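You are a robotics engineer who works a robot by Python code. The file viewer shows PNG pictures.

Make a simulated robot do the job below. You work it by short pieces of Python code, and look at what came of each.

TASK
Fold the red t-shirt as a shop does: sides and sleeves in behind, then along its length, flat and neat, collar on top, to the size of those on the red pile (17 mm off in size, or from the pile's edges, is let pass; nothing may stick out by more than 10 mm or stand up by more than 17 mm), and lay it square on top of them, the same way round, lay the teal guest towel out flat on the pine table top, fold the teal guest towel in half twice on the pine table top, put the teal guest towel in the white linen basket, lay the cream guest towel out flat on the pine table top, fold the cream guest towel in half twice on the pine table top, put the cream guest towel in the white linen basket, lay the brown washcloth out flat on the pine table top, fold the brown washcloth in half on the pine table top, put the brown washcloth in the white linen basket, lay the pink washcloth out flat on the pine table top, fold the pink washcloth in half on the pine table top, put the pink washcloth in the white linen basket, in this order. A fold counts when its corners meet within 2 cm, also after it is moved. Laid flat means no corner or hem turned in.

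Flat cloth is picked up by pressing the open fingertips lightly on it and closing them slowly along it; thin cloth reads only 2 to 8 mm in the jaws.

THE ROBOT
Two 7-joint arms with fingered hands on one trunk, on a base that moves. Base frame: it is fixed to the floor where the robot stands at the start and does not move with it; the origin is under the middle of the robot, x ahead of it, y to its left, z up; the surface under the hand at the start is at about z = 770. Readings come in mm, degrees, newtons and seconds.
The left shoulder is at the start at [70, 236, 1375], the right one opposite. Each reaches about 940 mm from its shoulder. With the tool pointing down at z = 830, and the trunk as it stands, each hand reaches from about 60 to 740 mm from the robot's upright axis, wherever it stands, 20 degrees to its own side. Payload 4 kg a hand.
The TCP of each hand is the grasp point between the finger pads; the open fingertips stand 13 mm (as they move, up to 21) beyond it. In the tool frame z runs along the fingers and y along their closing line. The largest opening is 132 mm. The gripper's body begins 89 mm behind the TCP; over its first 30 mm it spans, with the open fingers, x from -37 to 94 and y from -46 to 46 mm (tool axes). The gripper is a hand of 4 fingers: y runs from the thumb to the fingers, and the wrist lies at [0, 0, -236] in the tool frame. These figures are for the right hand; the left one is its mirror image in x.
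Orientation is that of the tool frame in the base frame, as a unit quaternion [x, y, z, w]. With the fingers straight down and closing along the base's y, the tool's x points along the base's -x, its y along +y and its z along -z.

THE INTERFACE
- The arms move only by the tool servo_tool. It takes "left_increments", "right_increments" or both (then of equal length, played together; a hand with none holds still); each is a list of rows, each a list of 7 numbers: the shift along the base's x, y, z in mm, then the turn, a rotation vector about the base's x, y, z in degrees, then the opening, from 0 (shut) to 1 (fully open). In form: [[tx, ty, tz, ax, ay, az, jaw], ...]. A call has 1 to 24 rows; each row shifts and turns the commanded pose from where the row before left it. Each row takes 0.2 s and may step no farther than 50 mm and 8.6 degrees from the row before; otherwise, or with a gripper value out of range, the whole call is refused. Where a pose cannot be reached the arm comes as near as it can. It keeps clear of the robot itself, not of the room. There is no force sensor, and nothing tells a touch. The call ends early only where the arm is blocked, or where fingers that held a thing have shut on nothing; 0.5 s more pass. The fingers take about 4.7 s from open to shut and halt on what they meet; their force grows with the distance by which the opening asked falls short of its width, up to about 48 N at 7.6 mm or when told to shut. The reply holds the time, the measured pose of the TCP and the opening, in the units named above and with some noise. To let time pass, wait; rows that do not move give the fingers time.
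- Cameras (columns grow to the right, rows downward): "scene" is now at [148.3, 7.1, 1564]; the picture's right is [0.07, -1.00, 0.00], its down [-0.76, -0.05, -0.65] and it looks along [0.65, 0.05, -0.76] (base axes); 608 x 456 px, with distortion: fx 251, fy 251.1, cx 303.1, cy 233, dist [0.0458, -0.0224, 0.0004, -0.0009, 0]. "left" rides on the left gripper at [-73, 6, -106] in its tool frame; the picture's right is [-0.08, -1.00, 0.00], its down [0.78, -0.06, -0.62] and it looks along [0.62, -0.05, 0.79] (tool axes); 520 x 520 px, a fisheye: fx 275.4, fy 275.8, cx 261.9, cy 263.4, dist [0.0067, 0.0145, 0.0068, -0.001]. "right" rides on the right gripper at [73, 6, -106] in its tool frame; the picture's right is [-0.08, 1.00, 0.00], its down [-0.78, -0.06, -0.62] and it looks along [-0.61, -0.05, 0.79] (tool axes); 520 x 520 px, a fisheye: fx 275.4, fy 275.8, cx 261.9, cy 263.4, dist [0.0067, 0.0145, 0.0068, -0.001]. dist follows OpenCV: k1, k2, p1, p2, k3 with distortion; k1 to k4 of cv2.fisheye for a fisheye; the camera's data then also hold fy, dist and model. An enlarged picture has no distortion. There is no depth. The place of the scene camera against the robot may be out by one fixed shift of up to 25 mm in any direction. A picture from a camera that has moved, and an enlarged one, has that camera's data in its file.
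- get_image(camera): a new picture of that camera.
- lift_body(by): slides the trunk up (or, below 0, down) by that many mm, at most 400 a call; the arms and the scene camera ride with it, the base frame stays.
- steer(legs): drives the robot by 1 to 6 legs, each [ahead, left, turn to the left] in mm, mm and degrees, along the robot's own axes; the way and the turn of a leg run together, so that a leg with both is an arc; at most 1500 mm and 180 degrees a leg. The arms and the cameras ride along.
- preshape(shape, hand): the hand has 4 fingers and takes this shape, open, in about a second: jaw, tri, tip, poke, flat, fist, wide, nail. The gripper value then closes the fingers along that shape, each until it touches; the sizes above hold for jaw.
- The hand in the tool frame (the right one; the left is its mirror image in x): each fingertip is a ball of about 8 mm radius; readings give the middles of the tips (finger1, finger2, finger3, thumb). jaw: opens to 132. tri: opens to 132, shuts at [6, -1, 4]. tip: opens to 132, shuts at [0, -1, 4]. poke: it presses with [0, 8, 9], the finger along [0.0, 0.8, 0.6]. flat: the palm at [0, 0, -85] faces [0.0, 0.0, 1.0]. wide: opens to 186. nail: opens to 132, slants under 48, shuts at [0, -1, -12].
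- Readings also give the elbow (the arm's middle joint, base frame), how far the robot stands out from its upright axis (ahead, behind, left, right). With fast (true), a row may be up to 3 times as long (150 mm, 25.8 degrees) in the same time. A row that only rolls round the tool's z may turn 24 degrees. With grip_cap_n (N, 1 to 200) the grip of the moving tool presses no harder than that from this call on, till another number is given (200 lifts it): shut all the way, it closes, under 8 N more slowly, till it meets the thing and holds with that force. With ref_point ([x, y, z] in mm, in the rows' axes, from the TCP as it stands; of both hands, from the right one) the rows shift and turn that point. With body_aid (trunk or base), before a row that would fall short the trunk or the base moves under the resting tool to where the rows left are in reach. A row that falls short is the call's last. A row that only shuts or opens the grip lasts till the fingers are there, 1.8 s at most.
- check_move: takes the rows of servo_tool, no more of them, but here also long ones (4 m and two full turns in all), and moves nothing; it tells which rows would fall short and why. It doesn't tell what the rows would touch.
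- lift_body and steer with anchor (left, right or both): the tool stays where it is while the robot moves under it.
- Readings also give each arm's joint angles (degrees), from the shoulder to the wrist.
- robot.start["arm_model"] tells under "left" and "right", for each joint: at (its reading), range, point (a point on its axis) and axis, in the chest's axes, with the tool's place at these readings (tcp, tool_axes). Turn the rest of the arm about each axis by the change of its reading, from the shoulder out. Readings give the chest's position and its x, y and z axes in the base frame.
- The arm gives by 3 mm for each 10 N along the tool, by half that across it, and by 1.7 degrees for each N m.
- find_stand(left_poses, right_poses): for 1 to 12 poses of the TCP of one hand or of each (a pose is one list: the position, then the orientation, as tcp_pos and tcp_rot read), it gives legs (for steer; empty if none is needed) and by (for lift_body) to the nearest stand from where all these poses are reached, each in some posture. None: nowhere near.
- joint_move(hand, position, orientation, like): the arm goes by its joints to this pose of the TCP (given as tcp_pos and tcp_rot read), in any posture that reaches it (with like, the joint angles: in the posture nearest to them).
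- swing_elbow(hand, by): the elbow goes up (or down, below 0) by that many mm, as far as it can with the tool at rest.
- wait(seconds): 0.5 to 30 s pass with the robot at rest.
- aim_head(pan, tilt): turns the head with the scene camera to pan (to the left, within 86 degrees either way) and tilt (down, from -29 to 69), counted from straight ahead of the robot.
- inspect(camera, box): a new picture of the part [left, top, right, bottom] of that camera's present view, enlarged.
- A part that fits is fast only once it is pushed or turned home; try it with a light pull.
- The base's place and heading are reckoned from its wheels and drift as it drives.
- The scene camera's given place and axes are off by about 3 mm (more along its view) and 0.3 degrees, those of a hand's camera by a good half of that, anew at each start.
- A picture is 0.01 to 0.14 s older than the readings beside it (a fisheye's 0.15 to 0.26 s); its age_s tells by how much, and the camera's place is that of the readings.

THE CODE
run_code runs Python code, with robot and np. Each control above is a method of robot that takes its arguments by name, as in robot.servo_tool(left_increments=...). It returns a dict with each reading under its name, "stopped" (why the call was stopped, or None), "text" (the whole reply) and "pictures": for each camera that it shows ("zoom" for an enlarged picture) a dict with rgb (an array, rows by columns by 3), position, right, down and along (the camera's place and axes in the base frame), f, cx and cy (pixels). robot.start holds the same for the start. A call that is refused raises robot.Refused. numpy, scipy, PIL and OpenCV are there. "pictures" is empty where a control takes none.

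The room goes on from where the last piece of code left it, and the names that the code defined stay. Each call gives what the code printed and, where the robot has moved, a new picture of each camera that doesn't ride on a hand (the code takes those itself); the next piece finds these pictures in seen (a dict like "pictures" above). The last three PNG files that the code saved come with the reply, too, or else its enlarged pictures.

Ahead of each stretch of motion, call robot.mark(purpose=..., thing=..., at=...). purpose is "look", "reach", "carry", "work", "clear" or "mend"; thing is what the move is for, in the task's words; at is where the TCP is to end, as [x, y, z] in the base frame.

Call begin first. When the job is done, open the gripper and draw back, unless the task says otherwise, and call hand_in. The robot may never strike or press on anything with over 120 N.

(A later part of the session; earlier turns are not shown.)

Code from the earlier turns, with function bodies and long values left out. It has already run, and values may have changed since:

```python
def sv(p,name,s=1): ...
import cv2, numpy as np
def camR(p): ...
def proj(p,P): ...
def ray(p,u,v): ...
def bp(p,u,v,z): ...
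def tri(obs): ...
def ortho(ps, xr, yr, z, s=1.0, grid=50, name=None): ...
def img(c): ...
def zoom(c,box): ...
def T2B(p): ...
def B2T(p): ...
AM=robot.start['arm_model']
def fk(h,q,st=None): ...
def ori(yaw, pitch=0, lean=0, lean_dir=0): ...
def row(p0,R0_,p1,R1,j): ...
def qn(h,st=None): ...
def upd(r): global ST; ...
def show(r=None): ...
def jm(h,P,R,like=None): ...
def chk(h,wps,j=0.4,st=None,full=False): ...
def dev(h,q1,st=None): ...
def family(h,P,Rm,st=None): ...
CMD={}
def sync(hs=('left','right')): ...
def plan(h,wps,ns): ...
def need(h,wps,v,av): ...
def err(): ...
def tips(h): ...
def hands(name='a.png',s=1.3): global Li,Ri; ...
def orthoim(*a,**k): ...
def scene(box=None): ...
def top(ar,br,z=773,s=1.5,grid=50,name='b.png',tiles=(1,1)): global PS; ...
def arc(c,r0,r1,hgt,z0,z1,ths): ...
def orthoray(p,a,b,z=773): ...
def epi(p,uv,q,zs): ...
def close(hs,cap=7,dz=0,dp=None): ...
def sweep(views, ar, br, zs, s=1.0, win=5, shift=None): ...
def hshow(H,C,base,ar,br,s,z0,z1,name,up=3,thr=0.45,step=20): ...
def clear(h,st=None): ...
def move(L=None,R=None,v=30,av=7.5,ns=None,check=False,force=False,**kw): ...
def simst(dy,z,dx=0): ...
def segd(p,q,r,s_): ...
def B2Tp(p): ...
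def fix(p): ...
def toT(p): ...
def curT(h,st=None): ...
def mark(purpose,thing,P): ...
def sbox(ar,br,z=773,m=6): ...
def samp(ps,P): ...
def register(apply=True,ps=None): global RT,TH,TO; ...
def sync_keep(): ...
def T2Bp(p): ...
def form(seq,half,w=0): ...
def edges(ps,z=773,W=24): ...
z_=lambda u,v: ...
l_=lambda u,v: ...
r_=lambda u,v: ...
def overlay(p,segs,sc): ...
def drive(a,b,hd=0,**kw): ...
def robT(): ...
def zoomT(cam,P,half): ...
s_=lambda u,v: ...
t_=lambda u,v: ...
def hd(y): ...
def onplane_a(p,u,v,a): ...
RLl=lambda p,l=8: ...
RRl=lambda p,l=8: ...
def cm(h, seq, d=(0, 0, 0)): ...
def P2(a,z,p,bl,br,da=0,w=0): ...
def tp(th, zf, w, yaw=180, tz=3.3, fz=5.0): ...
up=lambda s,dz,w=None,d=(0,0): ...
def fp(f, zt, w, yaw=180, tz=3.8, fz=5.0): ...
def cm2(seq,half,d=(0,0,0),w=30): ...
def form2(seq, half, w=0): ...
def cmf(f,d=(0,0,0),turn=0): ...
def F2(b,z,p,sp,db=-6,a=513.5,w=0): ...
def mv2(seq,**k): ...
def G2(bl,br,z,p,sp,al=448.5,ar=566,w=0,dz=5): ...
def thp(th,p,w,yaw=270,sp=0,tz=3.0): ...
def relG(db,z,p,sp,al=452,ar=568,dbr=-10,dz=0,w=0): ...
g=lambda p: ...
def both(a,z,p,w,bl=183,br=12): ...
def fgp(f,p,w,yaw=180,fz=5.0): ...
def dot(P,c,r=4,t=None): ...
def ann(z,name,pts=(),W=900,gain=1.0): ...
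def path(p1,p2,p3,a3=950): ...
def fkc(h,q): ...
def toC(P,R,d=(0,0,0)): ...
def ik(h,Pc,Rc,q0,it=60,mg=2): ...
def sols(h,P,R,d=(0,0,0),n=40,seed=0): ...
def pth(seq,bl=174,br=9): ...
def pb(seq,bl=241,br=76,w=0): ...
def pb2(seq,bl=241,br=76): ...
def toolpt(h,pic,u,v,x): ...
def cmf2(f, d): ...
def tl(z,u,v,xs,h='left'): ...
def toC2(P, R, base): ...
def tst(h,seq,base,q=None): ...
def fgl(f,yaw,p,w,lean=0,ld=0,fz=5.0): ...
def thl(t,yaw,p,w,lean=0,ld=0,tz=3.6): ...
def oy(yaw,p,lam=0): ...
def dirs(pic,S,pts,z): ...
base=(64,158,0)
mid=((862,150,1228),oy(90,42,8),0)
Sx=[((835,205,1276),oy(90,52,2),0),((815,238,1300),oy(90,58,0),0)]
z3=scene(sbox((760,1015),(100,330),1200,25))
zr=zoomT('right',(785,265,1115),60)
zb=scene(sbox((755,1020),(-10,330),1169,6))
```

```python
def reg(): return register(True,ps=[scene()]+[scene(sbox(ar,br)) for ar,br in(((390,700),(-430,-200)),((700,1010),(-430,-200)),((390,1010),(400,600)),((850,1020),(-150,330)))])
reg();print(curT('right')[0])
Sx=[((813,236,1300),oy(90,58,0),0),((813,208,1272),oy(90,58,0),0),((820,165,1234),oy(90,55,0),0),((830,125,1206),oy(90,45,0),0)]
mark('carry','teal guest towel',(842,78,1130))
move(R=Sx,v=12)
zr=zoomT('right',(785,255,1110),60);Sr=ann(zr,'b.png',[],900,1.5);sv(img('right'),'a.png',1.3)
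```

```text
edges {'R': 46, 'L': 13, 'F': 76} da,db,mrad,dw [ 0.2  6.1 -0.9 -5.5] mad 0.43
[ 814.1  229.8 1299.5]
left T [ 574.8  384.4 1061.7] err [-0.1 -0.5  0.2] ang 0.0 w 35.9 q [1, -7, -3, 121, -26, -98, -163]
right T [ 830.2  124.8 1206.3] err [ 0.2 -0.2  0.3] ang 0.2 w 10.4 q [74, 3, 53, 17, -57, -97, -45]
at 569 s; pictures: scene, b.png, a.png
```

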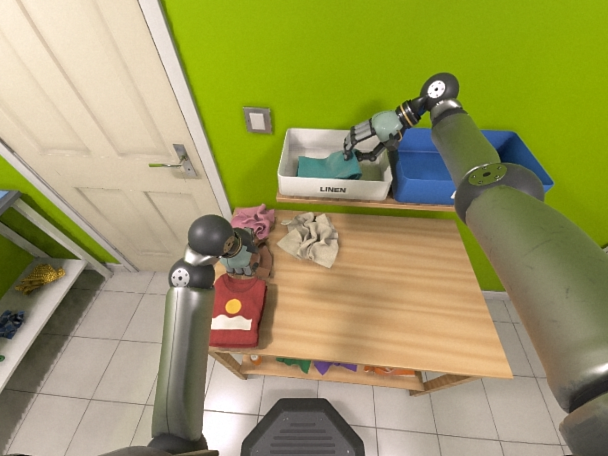

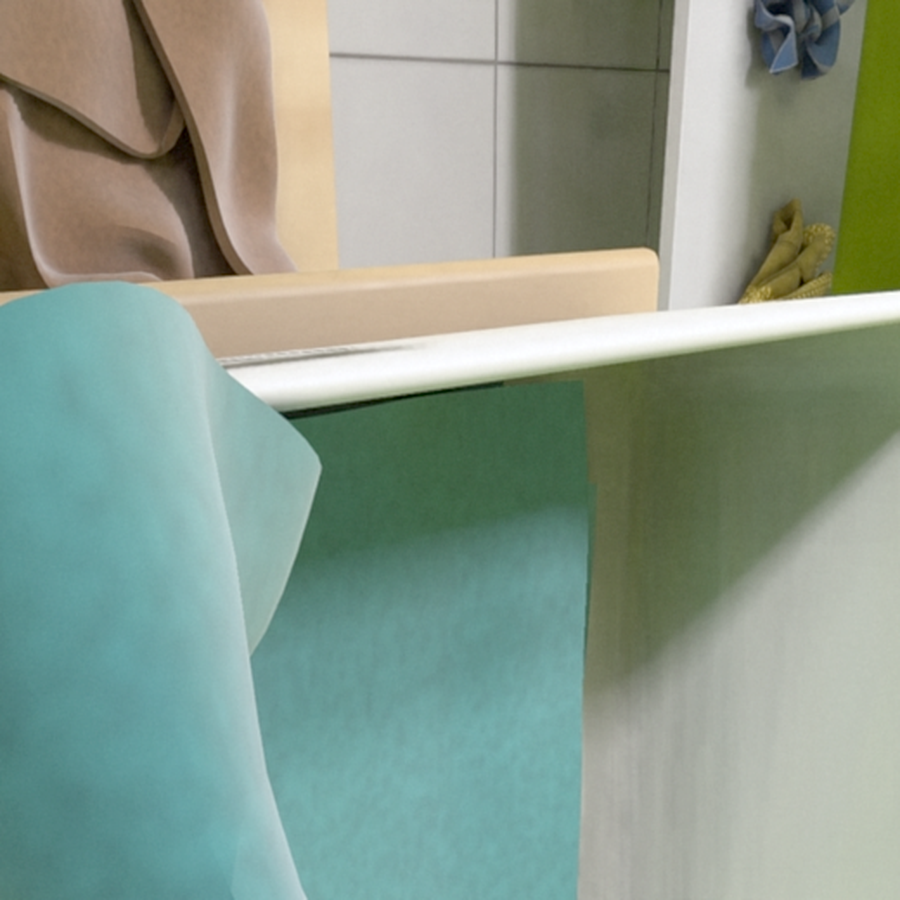

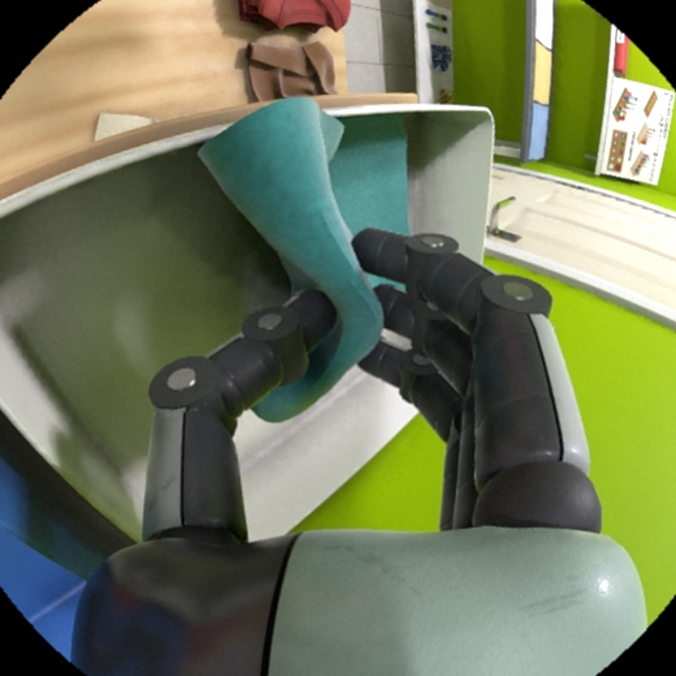

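```python
print(zr['position'])
for n,uv,z in[('L1b',(583,381),1117),('L2b',(595,485),1112),('La',(503,380),1103),('La',(503,380),1108)]:
    print(n,[bp(zr,uv[0]/Sr,uv[1]/Sr,z+dz).round(1).tolist() for dz in(-3,0,3)])
zr2=zoomT('right',(778,250,1110),20);ann(zr2,'b.png',[],900,2.2)
z3=scene(sbox((760,960),(180,320),1130,4));S3c=ann(z3,'c.png',[],900,1.4)
```

```text
[ 756.4   53.  1285.4]
L1b [[767.7, 289.8, 1114.0], [767.5, 285.6, 1117.0], [767.3, 281.5, 1120.0]]
L2b [[783.7, 301.6, 1109.0], [783.2, 297.4, 1112.0], [782.7, 293.1, 1115.0]]
La [[766.8, 285.9, 1100.0], [766.6, 282.2, 1103.0], [766.5, 278.4, 1106.0]]
La [[766.5, 279.7, 1105.0], [766.3, 275.9, 1108.0], [766.2, 272.1, 1111.0]]
at 569 s; pictures: b.png, c.png
```

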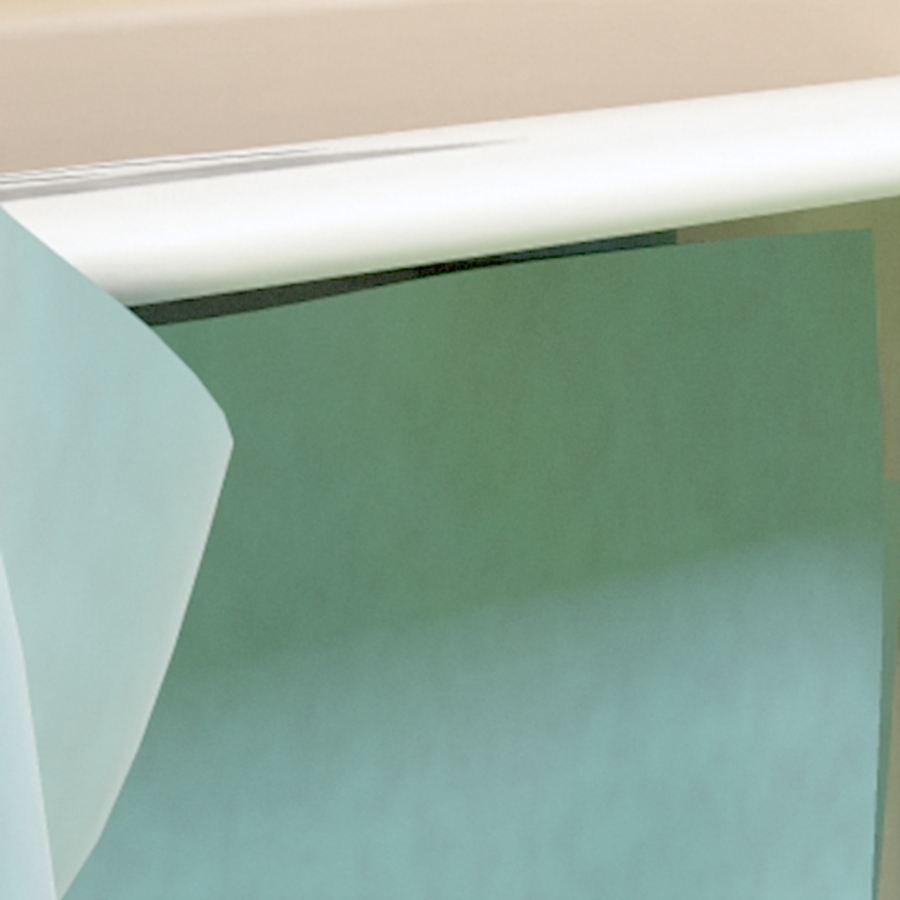

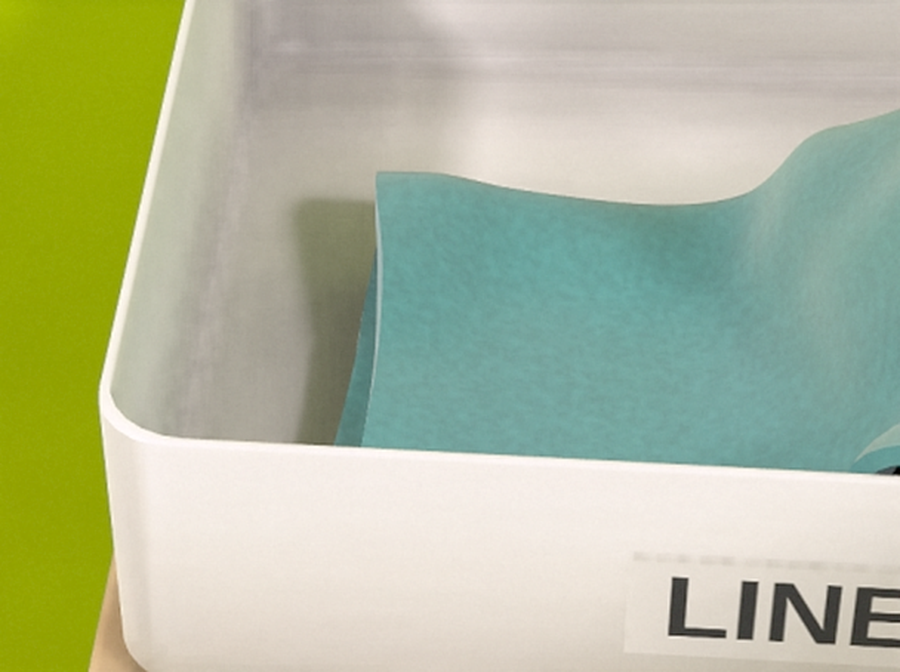

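```python
mark('look','teal guest towel',(790,400,1290))
opts=[]
for yaw in(90,120,150,180):
  for lean in(30,45):
    for P in[(800,400,1270),(830,330,1270),(850,380,1250)]:
        R=ori(yaw,0,lean,0);cam=np.array(P)+R@np.array([-73,6,-106])
        r=cmf(dict(L=[((640,400,1230),ori((170+yaw)/2,0,35,0),0),(P,R,0)]))
        tg=R.T@(np.array([775,285,1110])-cam)
        print(yaw,lean,P,cam.round(),r[:30],(tg/np.linalg.norm(tg)).round(2))
```

```text
90 30 (800, 400, 1270) [ 810.  406. 1398.] left  row 1, 2 (row 1: the arm [ 0.6 -0.4  0.7]
90 30 (830, 330, 1270) [ 840.  336. 1398.] left  row 1, 2 (row 1: the arm [ 0.7 -0.2  0.7]
90 30 (850, 380, 1250) [ 860.  386. 1378.] left  row 1, 2 (row 1: the arm [ 0.7 -0.3  0.6]
90 45 (800, 400, 1270) [ 777.  406. 1397.] left  row 1, 2 (row 1: the arm [ 0.7 -0.4  0.7]
90 45 (830, 330, 1270) [ 807.  336. 1397.] left  row 1, 2 (row 1: the arm [ 0.8 -0.2  0.6]
90 45 (850, 380, 1250) [ 827.  386. 1377.] left  row 1, 2 (row 1: the arm [ 0.8 -0.3  0.5]
120 30 (800, 400, 1270) [ 799.  442. 1392.] left  row 1, 2 (row 1: the arm [ 0.7 -0.2  0.7]
120 30 (830, 330, 1270) [ 829.  372. 1392.] left  row 1, 2 (row 1: the arm [0.7 0.1 0.7]
120 30 (850, 380, 1250) [ 849.  422. 1372.] left  row 1, 2 (row 1: the arm [ 0.8 -0.1  0.6]
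120 45 (800, 400, 1270) [ 768.  442. 1388.] left  row 1, 2 (row 1: the arm [ 0.8 -0.1  0.6]
120 45 (830, 330, 1270) [ 798.  372. 1388.] left  row 1, 2 (row 1: the arm [0.8 0.1 0.6]
120 45 (850, 380, 1250) [ 818.  422. 1368.] left  row 1, 2 (row 1: the arm [ 0.9 -0.   0.5]
150 30 (800, 400, 1270) [ 774.  466. 1377.] left  row 1, 2 (row 1: the arm [0.7 0.1 0.7]
150 30 (830, 330, 1270) [ 804.  396. 1377.] left  row 1, 2 (row 1: the arm [0.6 0.3 0.8]
150 30 (850, 380, 1250) [ 824.  446. 1357.] left  row 1, 2 (row 1: the arm [0.7 0.2 0.6]
150 45 (800, 400, 1270) [ 747.  466. 1367.] left  row 1, 2 (row 1: the arm [0.8 0.2 0.6]
150 45 (830, 330, 1270) [ 777.  396. 1367.] left  row 1, 2 (row 1: the arm [0.7 0.4 0.6]
150 45 (850, 380, 1250) [ 797.  446. 1347.] left  row 1, 2 (row 1: the arm [0.8 0.3 0.5]
180 30 (800, 400, 1270) [ 742.  473. 1359.] ok [0.6 0.3 0.7]
180 30 (830, 330, 1270) [ 772.  403. 1359.] ok [0.4 0.4 0.8]
180 30 (850, 380, 1250) [ 792.  453. 1339.] ok [0.6 0.5 0.7]
180 45 (800, 400, 1270) [ 721.  473. 1341.] ok [0.6 0.4 0.7]
180 45 (830, 330, 1270) [ 751.  403. 1341.] ok [0.5 0.6 0.7]
180 45 (850, 380, 1250) [ 771.  453. 1321.] ok [0.6 0.5 0.6]
at 569 s; pictures: scene
```

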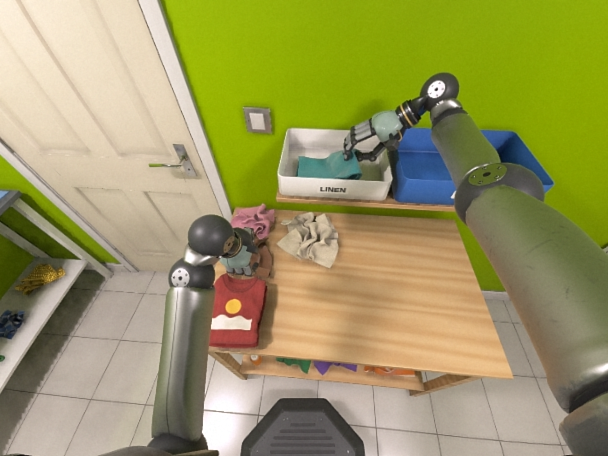

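```python
mark('carry','teal guest towel',(848,80,1130))
Rs=[((836,92,1185),oy(90,34,3),0),((843,78,1158),oy(90,20,4),0),((846,78,1131),oy(90,11,5),0)]
Ls=[((650,370,1230),ori(182,0,30,0),10),((770,300,1262),ori(184,0,25,0),10),((835,262,1245),ori(185,0,22,0),10)]
print(cmf(dict(L=Ls,R=Rs)))
move(L=Ls,R=Rs,v=34)
zl=zoomT('left',(778,275,1110),34);Sl=ann(zl,'a.png',[],900,1.8);hands('b.png',1.2)
```

```text
ok
left T [ 834.7  261.9 1245.1] err [-0.3 -0.1  0.1] ang 0.2 w 9.2 q [61, -15, -13, 57, -11, -98, -149]
right T [ 846.2   77.9 1131.4] err [ 0.2 -0.1  0.4] ang 0.3 w 10.4 q [67, 1, 14, 30, -49, -92, -43]
at 573 s; pictures: scene, a.png, b.png
```

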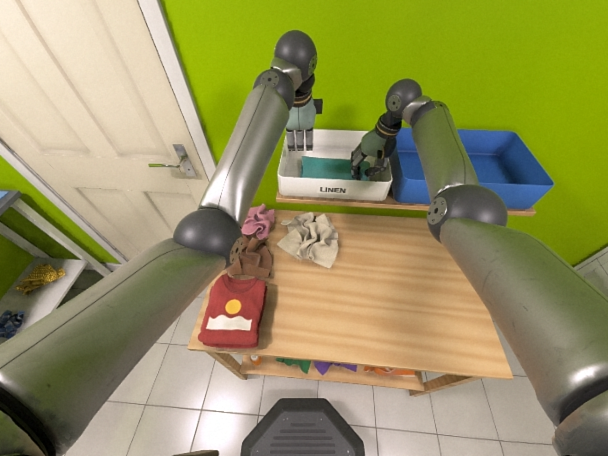

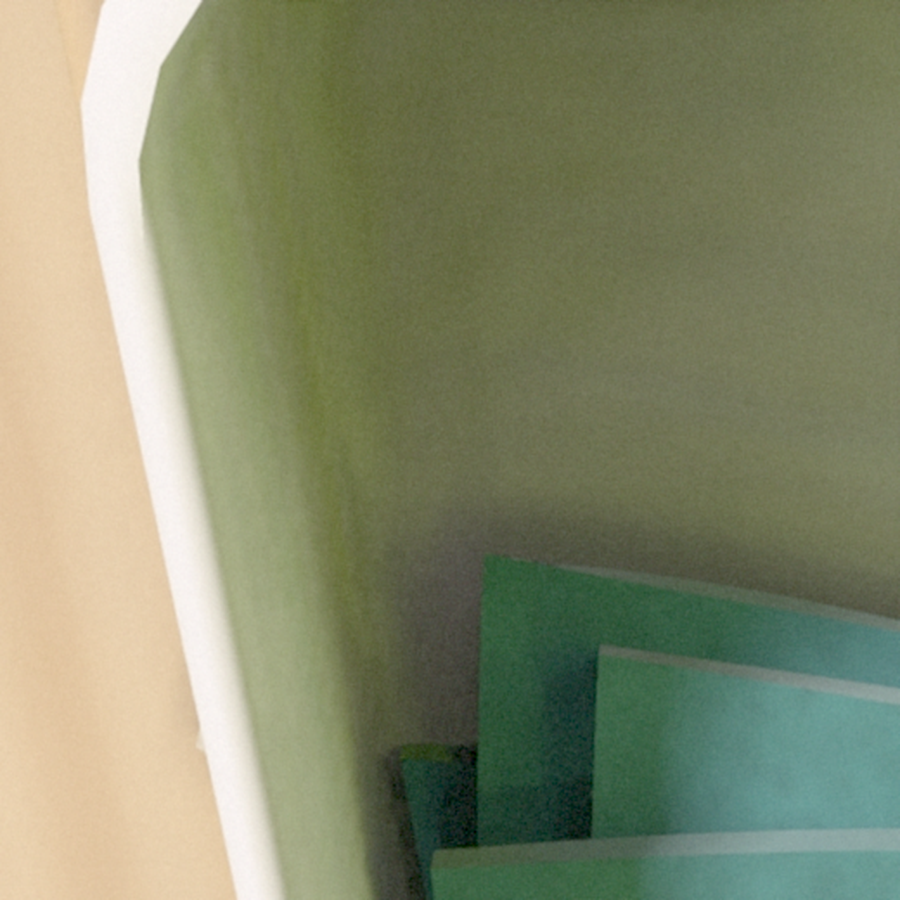

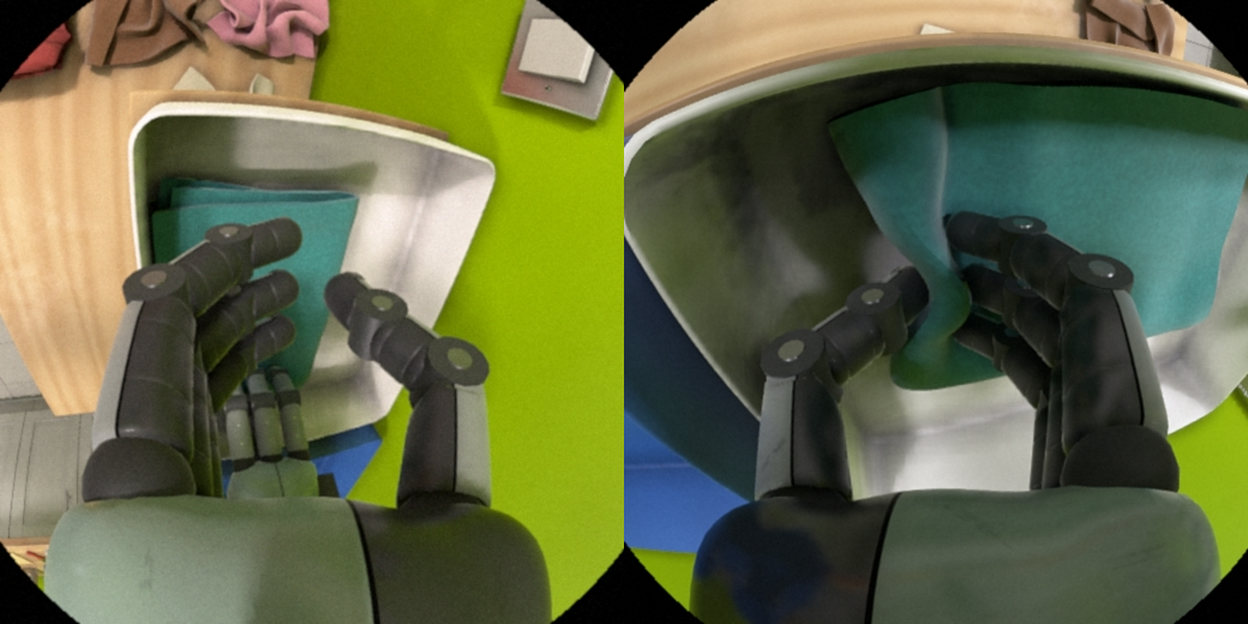

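```python
print(zl['position'])
for n,uv,z in[('L1a',(401,758),1103),('L2a',(485,556),1107),('L2b',(598,657),1112),('L1b',(434,866),1117)]:
    print(n,[bp(zl,uv[0]/Sl,uv[1]/Sl,z+dz).round(1).tolist() for dz in(0,5)])
Rt=toT(img('right'));zr=zoomT('right',(778,262,1112),30);Sr=ann(zr,'b.png',[],800,2.0)
sv(orthoim(toT(img('left')),(750,950),(180,320),1110,4.5,grid=20),'a.png')
```

```text
[ 783.6  334.5 1338.7]
L1a [[766.8, 252.6, 1103.0], [767.1, 254.3, 1108.0]]
L2a [[775.7, 270.6, 1107.0], [775.9, 272.0, 1112.0]]
L2b [[783.3, 264.7, 1112.0], [783.3, 266.2, 1117.0]]
L1b [[768.8, 248.6, 1117.0], [769.2, 250.5, 1122.0]]
at 573 s; pictures: b.png, a.png
```

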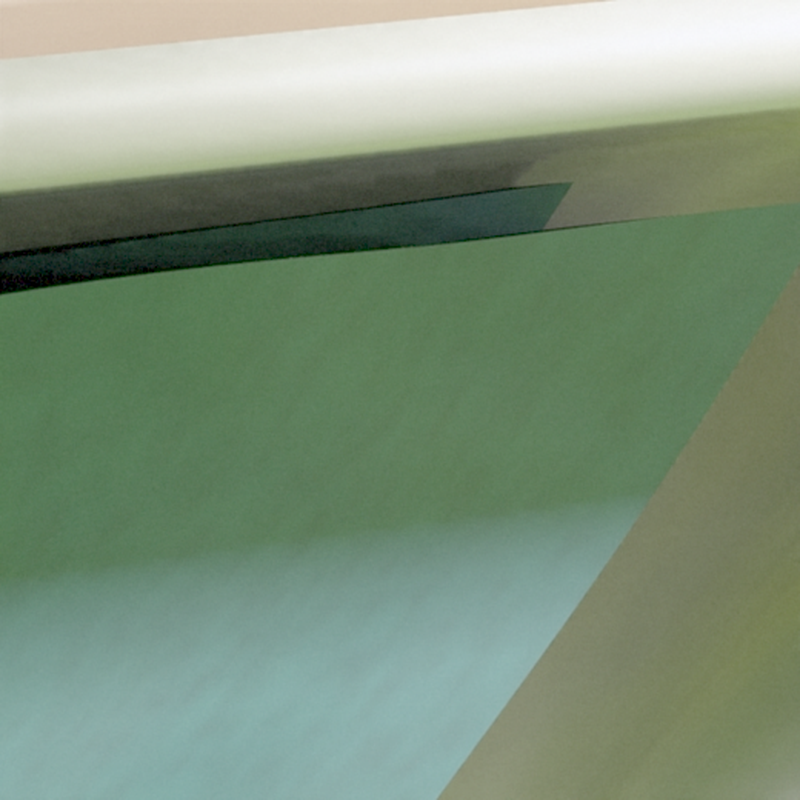

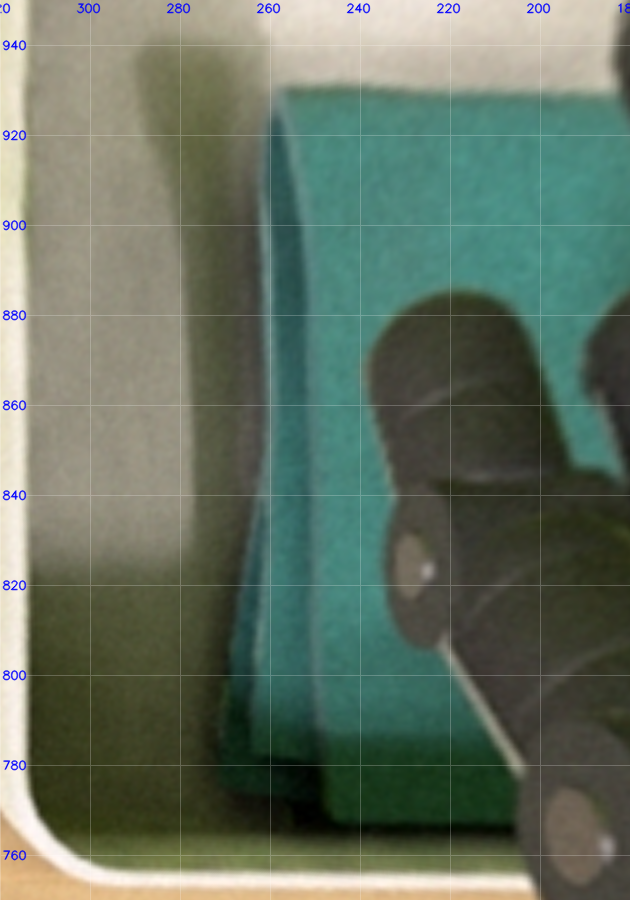

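```python
def anysol(h,P,R,base,n=25):
    Pc,Rc=toC2(P,R,base);rg=np.array(AM[h]['range']);rs=np.random.RandomState(0);out=[]
    for i in range(n):
        q,e,p=ik(h,Pc,Rc,rs.uniform(rg[:,0],rg[:,1]))
        if e<1: out.append(np.r_[q,p[3]])
    out.sort(key=lambda r:r[-1]);return np.array(out)
for base in[(26,-20,0,-160),(26,40,0,-160),(0,0,0,-100)]:
    print(base)
    for P,R in[((480,120,1000),oy(90,10)),((480,120,790),oy(90,0)),((470,-90,800),oy(90,20)),((470,-320,800),oy(90,30))]:
        s=anysol('right',P,R,base);print('  ',P,len(s),np.round(s[[0,-1]]).astype(int).tolist() if len(s) else None)
```

```text
(26, -20, 0, -160)
   (480, 120, 1000) 1 [[106, -3, -107, 92, -62, 14, 98, 400, -188, 89], [106, -3, -107, 92, -62, 14, 98, 400, -188, 89]]
   (480, 120, 790) 8 [[18, -17, -41, 75, -3, -100, -43, 192, -112, -300], [73, -15, -106, 61, -72, -8, 77, 379, -119, -100]]
   (470, -90, 800) 10 [[7, 1, -27, 102, 70, -113, -130, 138, -225, -341], [95, 26, -138, 107, -25, -3, 74, 389, -369, 4]]
   (470, -320, 800) 8 [[18, 53, -24, 89, -82, -6, 10, 162, -506, -199], [94, 6, 143, 93, 66, 5, 85, 411, -288, 3]]
(26, 40, 0, -160)
   (480, 120, 1000) 2 [[92, 8, -90, 99, -80, 2, 90, 414, -256, 13], [108, 6, -109, 102, -60, 13, 98, 401, -245, 98]]
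   (480, 120, 790) 8 [[16, -10, -43, 84, 16, -103, -62, 182, -154, -318], [74, -4, -105, 74, -72, -12, 78, 395, -183, -102]]
   (470, -90, 800) 10 [[3, -2, -13, 106, 54, -113, -129, 113, -219, -345], [95, 35, -140, 108, -26, -1, 66, 363, -419, 6]]
   (470, -320, 800) 9 [[19, 57, -25, 82, -82, 0, 2, 160, -521, -178], [94, 14, 143, 86, 67, 12, 83, 399, -340, -3]]
(0, 0, 0, -100)
   (480, 120, 1000) 3 [[83, 1, -90, 83, -80, -5, 81, 412, -210, -39], [99, -1, -111, 88, -59, 10, 91, 410, -198, 46]]
   (480, 120, 790) 9 [[20, -17, -39, 64, 4, -90, -52, 203, -116, -297], [57, -14, -85, 43, -73, -31, 51, 345, -123, -175]]
   (470, -90, 800) 9 [[2, -17, 2, 94, 21, -97, -113, 111, -133, -330], [87, 25, -139, 94, -21, 1, 67, 389, -362, -41]]
   (470, -320, 800) 12 [[18, -8, 40, 83, 20, -111, -145, 196, -208, -322], [85, 53, -143, 83, -15, 27, 38, 290, -500, -43]]
at 573 s; pictures: none, as the robot has not moved
```

```python
for lam in(15,30,45):
  for yaw2 in(90,130):
    Rs=[((846,92,1175),oy(90,14,5),0),((840,130,1260),oy(90,12,10),0),((830,180,1345),oy(90,8,lam*.7),0),((800,180,1405),oy(90,5,lam),0),((660,130,1405),ori(yaw2,0,lam+10,0),0),((630,80,1300),ori(yaw2,0,lam,0),0),((610,60,1150),ori(yaw2,0,lam*.6,0),0),((600,60,1080),oy(90,5,0),0)]
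    print(lam,yaw2,cmf(dict(R=Rs)))
for P,R in[((800,180,1405),oy(90,5,20)),((660,130,1405),oy(90,0,30)),((630,80,1300),oy(90,0,20)),((600,60,1080),oy(90,5,0))]:
    s=anysol('right',P,R,robT(),40);print(P,len(s));print(np.round(s[::max(1,len(s)//5)]).astype(int))
```

```text
15 90 right row 4, 5, 6, 7, 8 (row 4: the arm would meet the other arm; short by 29.0 mm an
15 130 right row 4, 5, 6, 7, 8 (row 4: the arm would meet the other arm; short by 29.0 mm an
30 90 right row 4, 5, 6, 7, 8 (row 4: the arm would meet the other arm; short by 31.0 mm an
30 130 right row 4, 5, 6, 7, 8 (row 4: the arm would meet the other arm; short by 31.0 mm an
45 90 right row 4, 5, 6, 7, 8 (row 4: the arm would meet the robot's body; short by 24.0 mm
45 130 right row 4, 5, 6, 7, 8 (row 4: the arm would meet the robot's body; short by 24.0 mm
(800, 180, 1405) 5
[[ 120    4 -108   46  -82   22   48  372 -229  168]
 [ 121    4 -111   47  -80   24   50  369 -230  173]
 [ 123    4 -115   49  -77   27   52  366 -230  179]
 [ 130    2 -132   58  -61   40   65  345 -226  209]
 [ 132    1 -136   60  -56   42   69  339 -223  217]]
(660, 130, 1405) 5
[[ 133   27 -105  106  -81    8   83  309 -364  215]
 [ 133   27 -105  106  -81    8   83  309 -364  215]
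 [ 140   25 -114  107  -73   12   85  288 -354  242]
 [ 140   24 -115  107  -72   12   85  286 -353  245]
 [ 142   24 -117  108  -70   13   85  280 -350  251]]
(630, 80, 1300) 11
[[ 121   36 -103  113  -82    5   81  327 -415  147]
 [ 122   36 -105  114  -81    5   81  324 -414  152]
 [ 123   36 -106  114  -80    6   82  322 -413  157]
 [ -55  145   71  114  -77    7   82  318 -411  167]
 [ 129   34 -114  115  -73    8   83  310 -405  183]
 [ 133   32 -120  115  -68   10   84  301 -398  201]]
(600, 60, 1080) 7
[[  82   40  -90   99  -82   -5   63  349 -437  -38]
 [  82   40  -90   99  -82   -5   63  349 -437  -38]
 [  83   40  -91   99  -81   -4   63  349 -437  -35]
 [  96   39 -111  102  -68    3   67  356 -429   22]
 [ 101   37 -118  102  -63    6   69  358 -422   45]
 [ 103   36 -121  103  -60    7   70  359 -418   54]
 [ 114   29 -139  105  -45   13   77  363 -385  108]]
at 573 s; pictures: scene
```

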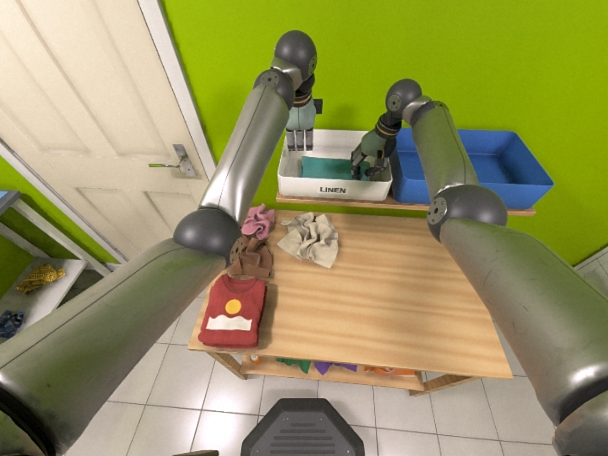

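```python
for P,R in[((850,130,1260),oy(90,0,35)),((850,130,1260),oy(90,0,50)),((850,130,1390),oy(90,0,55)),((850,130,1300),oy(110,0,45))]:
    s=anysol('right',P,R,robT(),60);print(P,len(s));s=s[np.argsort(s[:,2])];print(np.round(s[::max(1,len(s)//9)]).astype(int))
Ls=[((760,330,1265),ori(184,0,28,0),10),((650,400,1230),ori(182,0,30,0),10),((600,420,1120),ori(180,0,25,0),10)]
for lam in(35,50):
    Rs=[((850,95,1185),oy(90,10,18),0),((852,125,1270),oy(90,0,lam),0),((850,130,1395),oy(90,0,lam+8),0),((660,90,1395),oy(90,0,lam),0),((630,70,1300),oy(90,0,25),0),((600,60,1080),oy(90,5,0),0)]
    print(lam,cmf(dict(L=Ls+[Ls[-1]]*3,R=Rs)))
```

```text
(850, 130, 1260) 23
[[ 122    9 -139   76  -43    7   75  372 -270  164]
 [ 107   18 -109   71  -64  -10   58  393 -317   93]
 [  92   20  -80   66  -77  -29   45  403 -325   19]
 [  91   20  -77   66  -78  -31   44  403 -324   13]
 [  60   -6  -27   65   81  -93 -140  377 -184 -148]
 [  52   -1  -23   78   32  -96  -96  357 -217 -191]
 [  50   -1  -19   80   14  -96  -82  353 -219 -198]
 [  50   -2  -15   80   -1  -96  -70  352 -218 -199]
 [  50   -2  -13   80  -11  -96  -62  352 -217 -198]
 [  51   -3   -9   79  -28  -96  -49  356 -215 -193]
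 [  53   -3   -5   76  -46  -96  -34  362 -213 -182]
 [  60   -3   -3   66  -78  -94   -4  382 -218 -146]]
(850, 130, 1260) 25
[[ 121   13 -138   88  -41  -18   80  371 -292  161]
 [ 100   26 -100   85  -60  -35   57  388 -361   50]
 [  87   27  -80   84  -66  -45   47  389 -368  -11]
 [  76   25  -62   83  -70  -55   36  385 -360  -66]
 [  59   17  -35   83  -67  -72   13  369 -323 -150]
 [  55   15  -30   84  -63  -76    4  362 -312 -169]
 [  43   -1  -27   87   47  -81 -107  326 -217 -231]
 [  44   -2  -26   87   52  -80 -113  327 -208 -230]
 [  43    7  -25   91    0  -83  -61  323 -265 -233]
 [  49   11  -24   88  -45  -81  -18  344 -291 -204]
 [  46   10  -23   89  -33  -82  -31  335 -283 -217]
 [  45  -12  -17   83   67  -72 -136  325 -153 -218]
 [  45  -21   -7   83   70  -63 -150  318 -108 -204]]
(850, 130, 1390) 24
[[ 134   13 -137   90  -45  -12   80  328 -296  224]
 [ 113   25 -100   86  -66  -29   61  370 -358  122]
 [  98   26  -77   84  -76  -42   51  387 -361   53]
 [  95   26  -72   83  -78  -45   49  390 -359   38]
 [  60    2  -35   85   70  -92 -122  381 -231 -150]
 [  62    0  -35   83   80  -91 -133  385 -220 -141]
 [  58    4  -34   88   56  -92 -110  376 -240 -161]
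 [  54    5  -26   93   14  -92  -76  363 -252 -182]
 [  53    5  -22   94    1  -92  -66  362 -252 -183]
 [  53    4  -20   93   -8  -92  -59  362 -251 -183]
 [  57    2  -11   89  -55  -92  -22  375 -242 -162]
 [  59    2  -10   86  -66  -92  -12  380 -240 -151]]
(850, 130, 1300) 25
[[ 126   22 -140   88  -28   -1   55  346 -345  178]
 [ 113   31 -114   86  -45   -9   41  359 -390  110]
 [  92   34  -80   82  -61  -23   26  372 -402   19]
 [  83   31  -64   81  -68  -31   19  377 -393  -23]
 [  75   27  -49   79  -74  -39   12  380 -375  -63]
 [  67   21  -33   77  -80  -50    5  381 -346 -101]
 [  52  -12   -6   82   65  -89 -158  353 -158 -182]
 [  49  -11   -6   86   44  -90 -139  343 -167 -201]
 [  46  -11    4   89  -13  -91  -93  333 -173 -215]
 [  55   -6   11   78  -78  -87  -33  367 -208 -174]
 [  49  -10   11   85  -48  -90  -63  346 -182 -200]
 [  50   -9   12   83  -57  -90  -55  351 -186 -194]
 [  52   -8   12   82  -65  -89  -48  357 -191 -188]]
35 right row 4, 5, 6 (row 4: joint 6 at its end (1 is at the shoulder); short by 115.0 m
50 right row 4, 5, 6 (row 4: joint 6 at its end (1 is at the shoulder); short by 37.0 mm
at 573 s; pictures: scene
```

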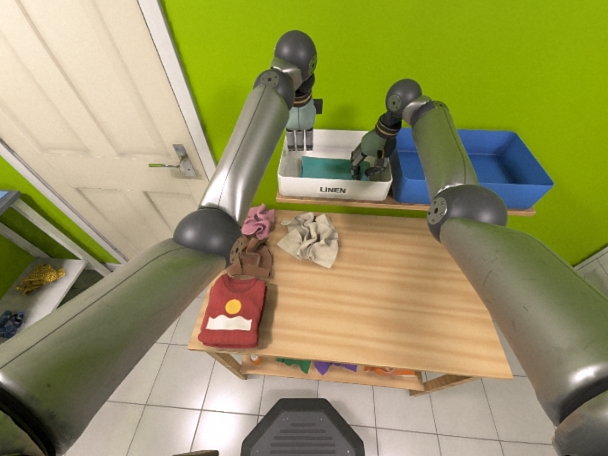

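```python
for y1,p1 in[(165,-45),(180,-50),(150,-50)]:
    Rs=[((850,95,1185),oy(100,10,10),0),((855,125,1280),ori(130,0,25,0),0),((850,135,1385),ori(y1,0,-p1,0),0),((680,110,1385),ori(y1,0,-p1+8,0),0),((640,90,1300),ori(y1,0,-p1,0),0),((630,80,1100),ori(y1,0,-p1-10,0),0),((620,70,1040),ori(130,0,25,0),0),((600,70,1020),oy(90,5,5),0)]
    print(y1,p1,cmf(dict(L=Ls+[Ls[-1]]*5,R=Rs)))
    print([o for o in tst('right',Rs,robT())][-3:])
```

```text
165 -45 right row 5 (row 5: joint 6 at its end (1 is at the shoulder); short by 58.0 mm and 5
[(0, [11, -13, 9, 119, -82, -101, -93]), (0, [9, -11, 10, 111, -73, -100, -66]), (0, [13, -16, 13, 105, -36, -113, -63])]
180 -50 ok
[(0, [7, 12, -11, 123, -52, -89, -109]), (0, [5, 1, -5, 115, -33, -96, -88]), (0, [11, -10, 4, 106, -17, -111, -72])]
150 -50 ok
[(0, [7, 12, -11, 123, -52, -89, -79]), (0, [6, -3, 0, 114, -46, -97, -81]), (0, [12, -14, 9, 105, -28, -112, -67])]
at 573 s; pictures: scene
```

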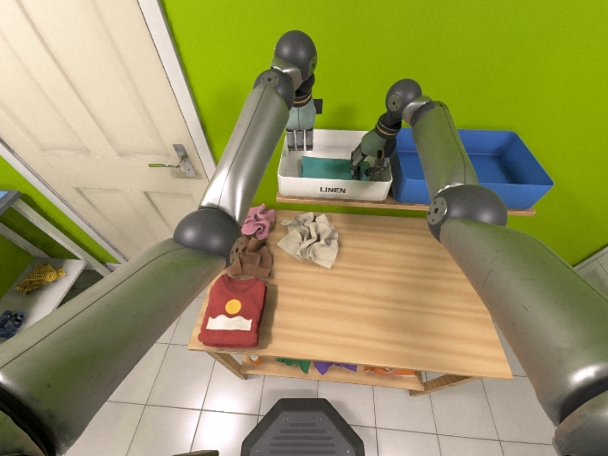

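```python
mark('mend','teal guest towel',(620,70,1060))
y1,p1=150,-50
Rs=[((850,95,1185),oy(100,10,10),0),((855,125,1280),ori(130,0,25,0),0),((850,135,1390),ori(y1,0,-p1,0),0),((680,110,1390),ori(y1,0,-p1+8,0),0),((635,90,1310),ori(y1,0,-p1,0),0),((625,75,1090),ori(y1,0,36,0),0)]
Lq=[Ls[0],Ls[1],Ls[2],((580,420,1080),ori(180,0,25,0),20),((570,420,1060),ori(180,0,22,0),30),((560,420,1040),ori(180,0,20,0),36)]
move(L=Lq,R=Rs,v=30);show();hands('a.png',1.0)
```

```text
left T [ 560.4  420.4 1040.1] err [0.4 0.4 0.1] ang 0.3 w 32.9 q [1, -5, -1, 119, -19, -100, -166]
right T [ 625.4   75.  1090. ] err [ 0.4  0.  -0. ] ang 0.4 w 10.4 q [5, 7, -9, 123, -40, -92, -96]
t 581.8 stopped None base [75.1, 187.1, 1.9] chest [78.3, 190.0, 1455.5]
left T [ 560.4  420.4 1040.1] y [-0.94, 0.0, -0.35] z [0.35, 0.0, -0.94] w 32.9 q [0.9, -4.7, -1.3, 119.3, -19.2, -100.5, -165.9] elb [ 155.5  407.9 1109.9]
right T [ 625.4   75.  1090. ] y [-0.7, 0.49, -0.51] z [0.59, 0.0, -0.81] w 10.4 q [4.6, 7.1, -8.7, 123.0, -39.7, -91.9, -95.7] elb [ 215.3  -68.3 1114. ]
at 583 s; pictures: scene, a.png
```

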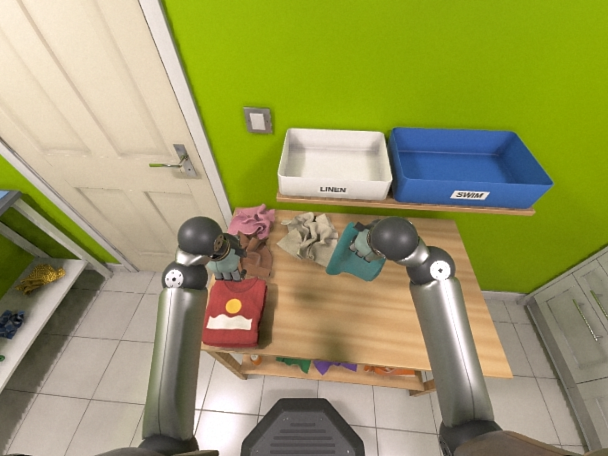

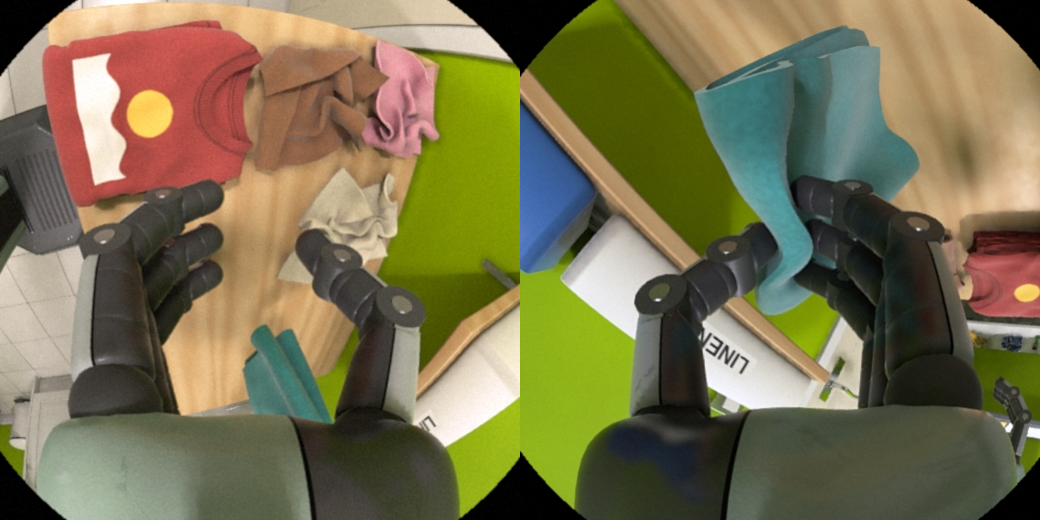

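```python
def swv(h,P,R,base=None,n=60):
    s=anysol(h,P,R,robT() if base is None else base,n)
    if len(s)==0: print(h,P,'none');return
    s=s[np.argsort(s[:,2])];print(h,P,len(s));print(np.round(s[::max(1,len(s)//8)]).astype(int))
swv('right',(625,75,1090),CMD['right'][1])
swv('right',(610,60,1000),ori(150,0,35,0))
swv('left',(620,380,980),ori(180,0,40,0))
swv('left',(560,420,1040),ori(180,0,20,0))
```

```text
right (625, 75, 1090) 24
[[ 111   25 -137  122  -50  -38   33  377 -365   93]
 [  96   36 -117  121  -64  -44   25  364 -418   17]
 [  74   41  -90  119  -79  -51   18  338 -441  -75]
 [  71   41  -86  119  -82  -52   17  334 -441  -88]
 [  16   26  -44  122   50  -92 -147  176 -369 -303]
 [   6   17  -22  123   -2  -91 -117  129 -325 -331]
 [   5    6   -8  122  -44  -92  -92  130 -269 -341]
 [   9   -6    5  119  -80  -96  -74  151 -199 -336]]
right (610, 60, 1000) 31
[[  93   32 -133  115  -43  -48   18  374 -400   -4]
 [  63   45  -93  114  -55  -58   -4  302 -462 -122]
 [  25   41  -47  114  -56  -70  -36  205 -445 -242]
 [  14   35  -34  115  -48  -73  -54  164 -422 -278]
 [   6   30  -28  116  -32  -76  -77  127 -397 -303]
 [  -2   15  -27  116   32  -76 -148   82 -311 -340]
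 [   1   25  -26  117   -6  -77 -105   98 -369 -321]
 [  -3    8  -25  115   46  -74 -167   79 -270 -347]
 [  -4   -5  -18  114   57  -69  170   75 -195 -346]
 [  -4   -6  -17  114   57  -69  169   75 -191 -345]
 [  -4  -21   -6  114   58  -62  151   77 -108 -324]]
left (620, 380, 980) 30
[[  94   22 -142  108  -25  -48  -23  397  347   -2]
 [  80   35 -122  107  -29  -53  -42  359  412  -68]
 [  46   43  -80  108  -27  -60  -76  269  450 -186]
 [  20   36  -51  108  -16  -64 -109  188  422 -268]
 [  10   29  -39  108   -6  -65 -131  146  385 -304]
 [   2   19  -30  108    5  -66 -154  108  332 -332]
 [  -1   11  -25  108   13  -65 -169   90  290 -343]
 [  -1   11  -25  108   13  -65 -170   89  288 -344]
 [  -4    0  -18  108   21  -63  170   71  224 -348]
 [  -5   -8  -13  108   25  -61  158   65  181 -344]]
left (560, 420, 1040) 30
[[ 108   30 -139  117  -42  -22  -17  368  392   76]
 [  95   40 -120  116  -56  -27  -23  351  436   11]
 [  66   45  -82  114  -78  -36  -32  314  457 -104]
 [  64   45  -79  114  -79  -37  -33  312  457 -111]
 [  61   44  -75  113  -81  -38  -33  307  455 -123]
 [  60   44  -74  113  -82  -39  -33  306  454 -126]
 [  16   22  -41  115   69 -106  151  181  348 -309]
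 [   6   12  -23  118   35 -102  167  131  295 -337]
 [   5   10  -20  118   28 -101  170  124  285 -340]
 [   1   -3   -4  119  -13 -100 -169  106  216 -346]]
at 583 s; pictures: none, as the robot has not moved
```

```python
mark('mend','teal guest towel',(480,115,1000))
move(L=[((620,380,1000),ori(180,0,40,0),36)],R=[((612,60,1020),ori(150,0,38,0),0)],v=25)
upd(robot.swing_elbow(hand='right',by=300));upd(robot.swing_elbow(hand='left',by=290));sync_keep();show()
```

```text
left T [ 620.3  380.7 1000.4] err [0.3 0.7 0.4] ang 0.2 w 32.9 q [6, 25, -33, 112, -4, -69, -139]
right T [ 612.5   60.5 1020.4] err [0.5 0.5 0.4] ang 0.3 w 10.4 q [7, 33, -30, 119, -29, -76, -75]
t 592.1 stopped None base [75.1, 187.1, 2.0] chest [80.4, 189.8, 1455.7]
left T [ 620.1  380.2 1000.2] y [-0.76, 0.0, -0.64] z [0.64, -0.0, -0.76] w 32.9 q [86.1, 33.2, -125.9, 110.9, -32.7, -52.1, -34.4] elb [ 403.9  626.8 1416.9]
right T [ 612.3   59.9 1020.2] y [-0.68, 0.5, -0.53] z [0.61, 0.0, -0.79] w 10.4 q [90.4, 36.1, -126.8, 118.5, -48.7, -53.5, 17.4] elb [ 464.2 -195.5 1439.2]
at 592 s; pictures: scene
```

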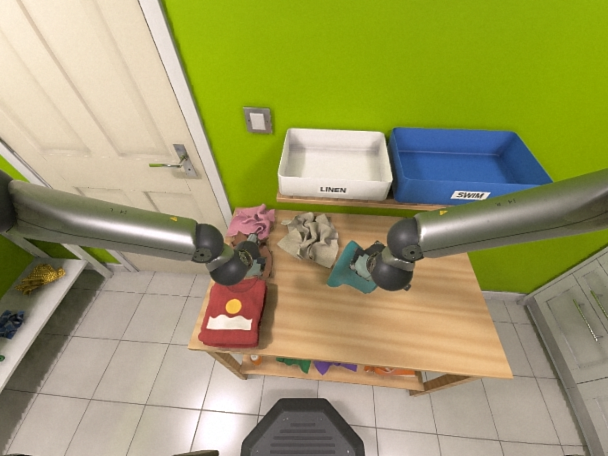

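```python
drive(20,-20,0,anchor='both');upd(robot.lift_body(by=-150,anchor='both'));sync_keep();reg();show()
Rs=[((540,110,1015),ori(110,0,15,0),0),((478,130,992),oy(90,0,3),0),((474,60,965),oy(90,8,0),0),((470,-20,900),oy(90,18,0),0),((468,-80,835),oy(90,25,0),0),((468,-100,800),oy(90,25,0),0)]
print(cmf(dict(R=Rs)))
```

```text
leg [ -54.  -215.7   -4.8] stopped None now [ 23.7 -14.   -0.1]
edges {'R': 49, 'L': 8, 'F': 61} da,db,mrad,dw [-2.   7.6  3.5  0.8] mad 0.38
t 601.7 stopped None base [23.7, -22.3, -2.9] chest [26.2, -19.9, 1308.0]
left T [624.7 378.4 999.1] y [-0.77, 0.0, -0.64] z [0.64, 0.0, -0.77] w 32.9 q [120.6, 72.8, -138.8, 115.1, -35.9, -23.9, -58.6] elb [ 211.6  539.1 1349.9]
right T [ 617.3   58.6 1021.3] y [-0.68, 0.5, -0.53] z [0.62, -0.0, -0.79] w 10.4 q [95.3, -1.1, -99.9, 91.7, -81.6, -33.1, 33.2] elb [ 437.7 -220.  1335. ]
ok
at 602 s; pictures: scene, 1628_zoom.png, 1630_zoom.png, 1632_zoom.png
```

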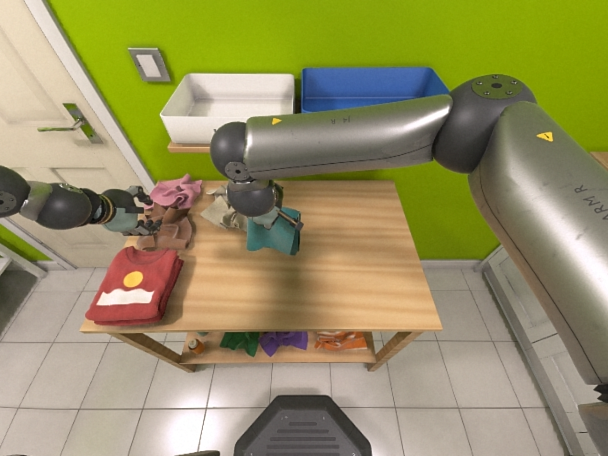

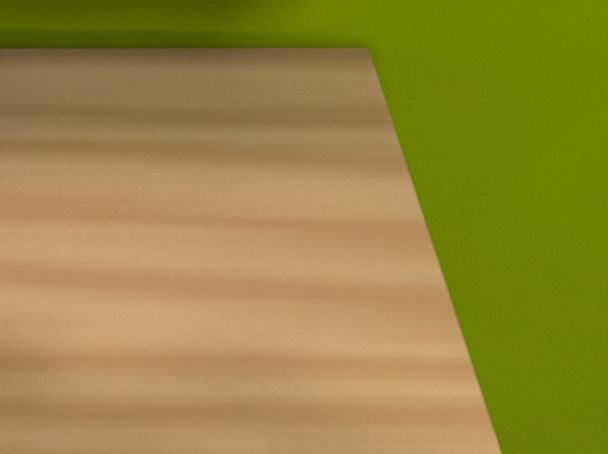

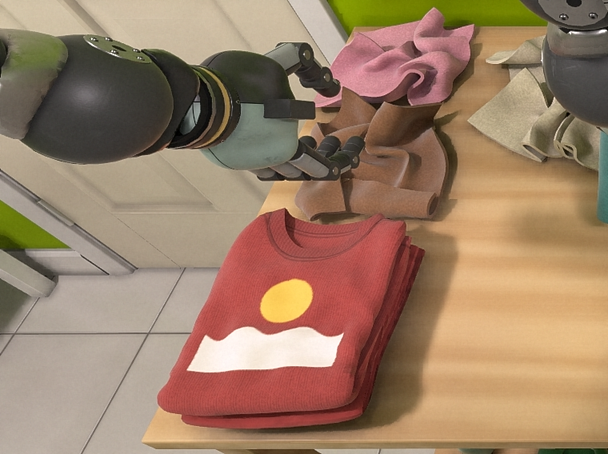

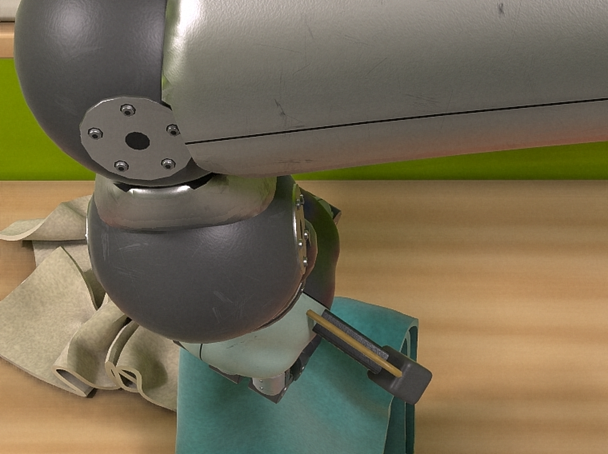

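```python
def reg():
    v=register(True,ps=[scene()]+[scene(sbox(ar,br)) for ar,br in(((390,700),(-430,-200)),((700,1010),(-430,-200)),((390,1010),(400,600)),((850,1020),(-150,330)))]);return v
mark('mend','teal guest towel',(468,-100,800))
Rs=[((540,110,1020),ori(110,0,15,0),0),((478,135,1000),oy(90,0,3),0),((476,85,985),oy(90,4,0),0),((474,30,950),oy(90,10,0),0),((470,-35,890),oy(90,18,0),0),((468,-82,835),oy(90,22,0),0),((468,-98,802),oy(90,22,0),0)]
move(R=Rs,L=[((600,350,1010),ori(180,0,35,0),36),((540,330,1000),ori(180,0,25,0),36)]+[((500,310,980),ori(180,0,15,0),36)]*5,v=24)
mark('clear','teal guest towel',(470,-20,900))
move(R=[((468,-100,806),oy(90,22,0),34),((468,-112,835),oy(90,18,0),38),((470,-60,900),oy(90,5,0),38)],ns=[5,2,3])
top((370,720),(-200,250),s=2,tiles=(1,2))
```

```text
left T [500.2 308.6 980.6] err [ 0.2 -1.4  0.6] ang 0.6 w 32.9 q [114, 67, -124, 126, -67, -12, -35]
right T [468.5 -99.9 800.8] err [ 0.5 -1.9 -1.2] ang 0.1 w 10.4 q [81, 37, -119, 104, -38, -6, 61]
left T [500.2 308.8 980.5] err [ 0.2 -1.2  0.5] ang 0.6 w 32.9 q [115, 67, -124, 126, -67, -11, -35]
right T [470.3 -60.8 898.8] err [ 0.3 -0.8 -1.2] ang 0.0 w 36.3 q [96, 20, -114, 109, -62, -2, 87]
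at 614 s; pictures: scene, b.png
```

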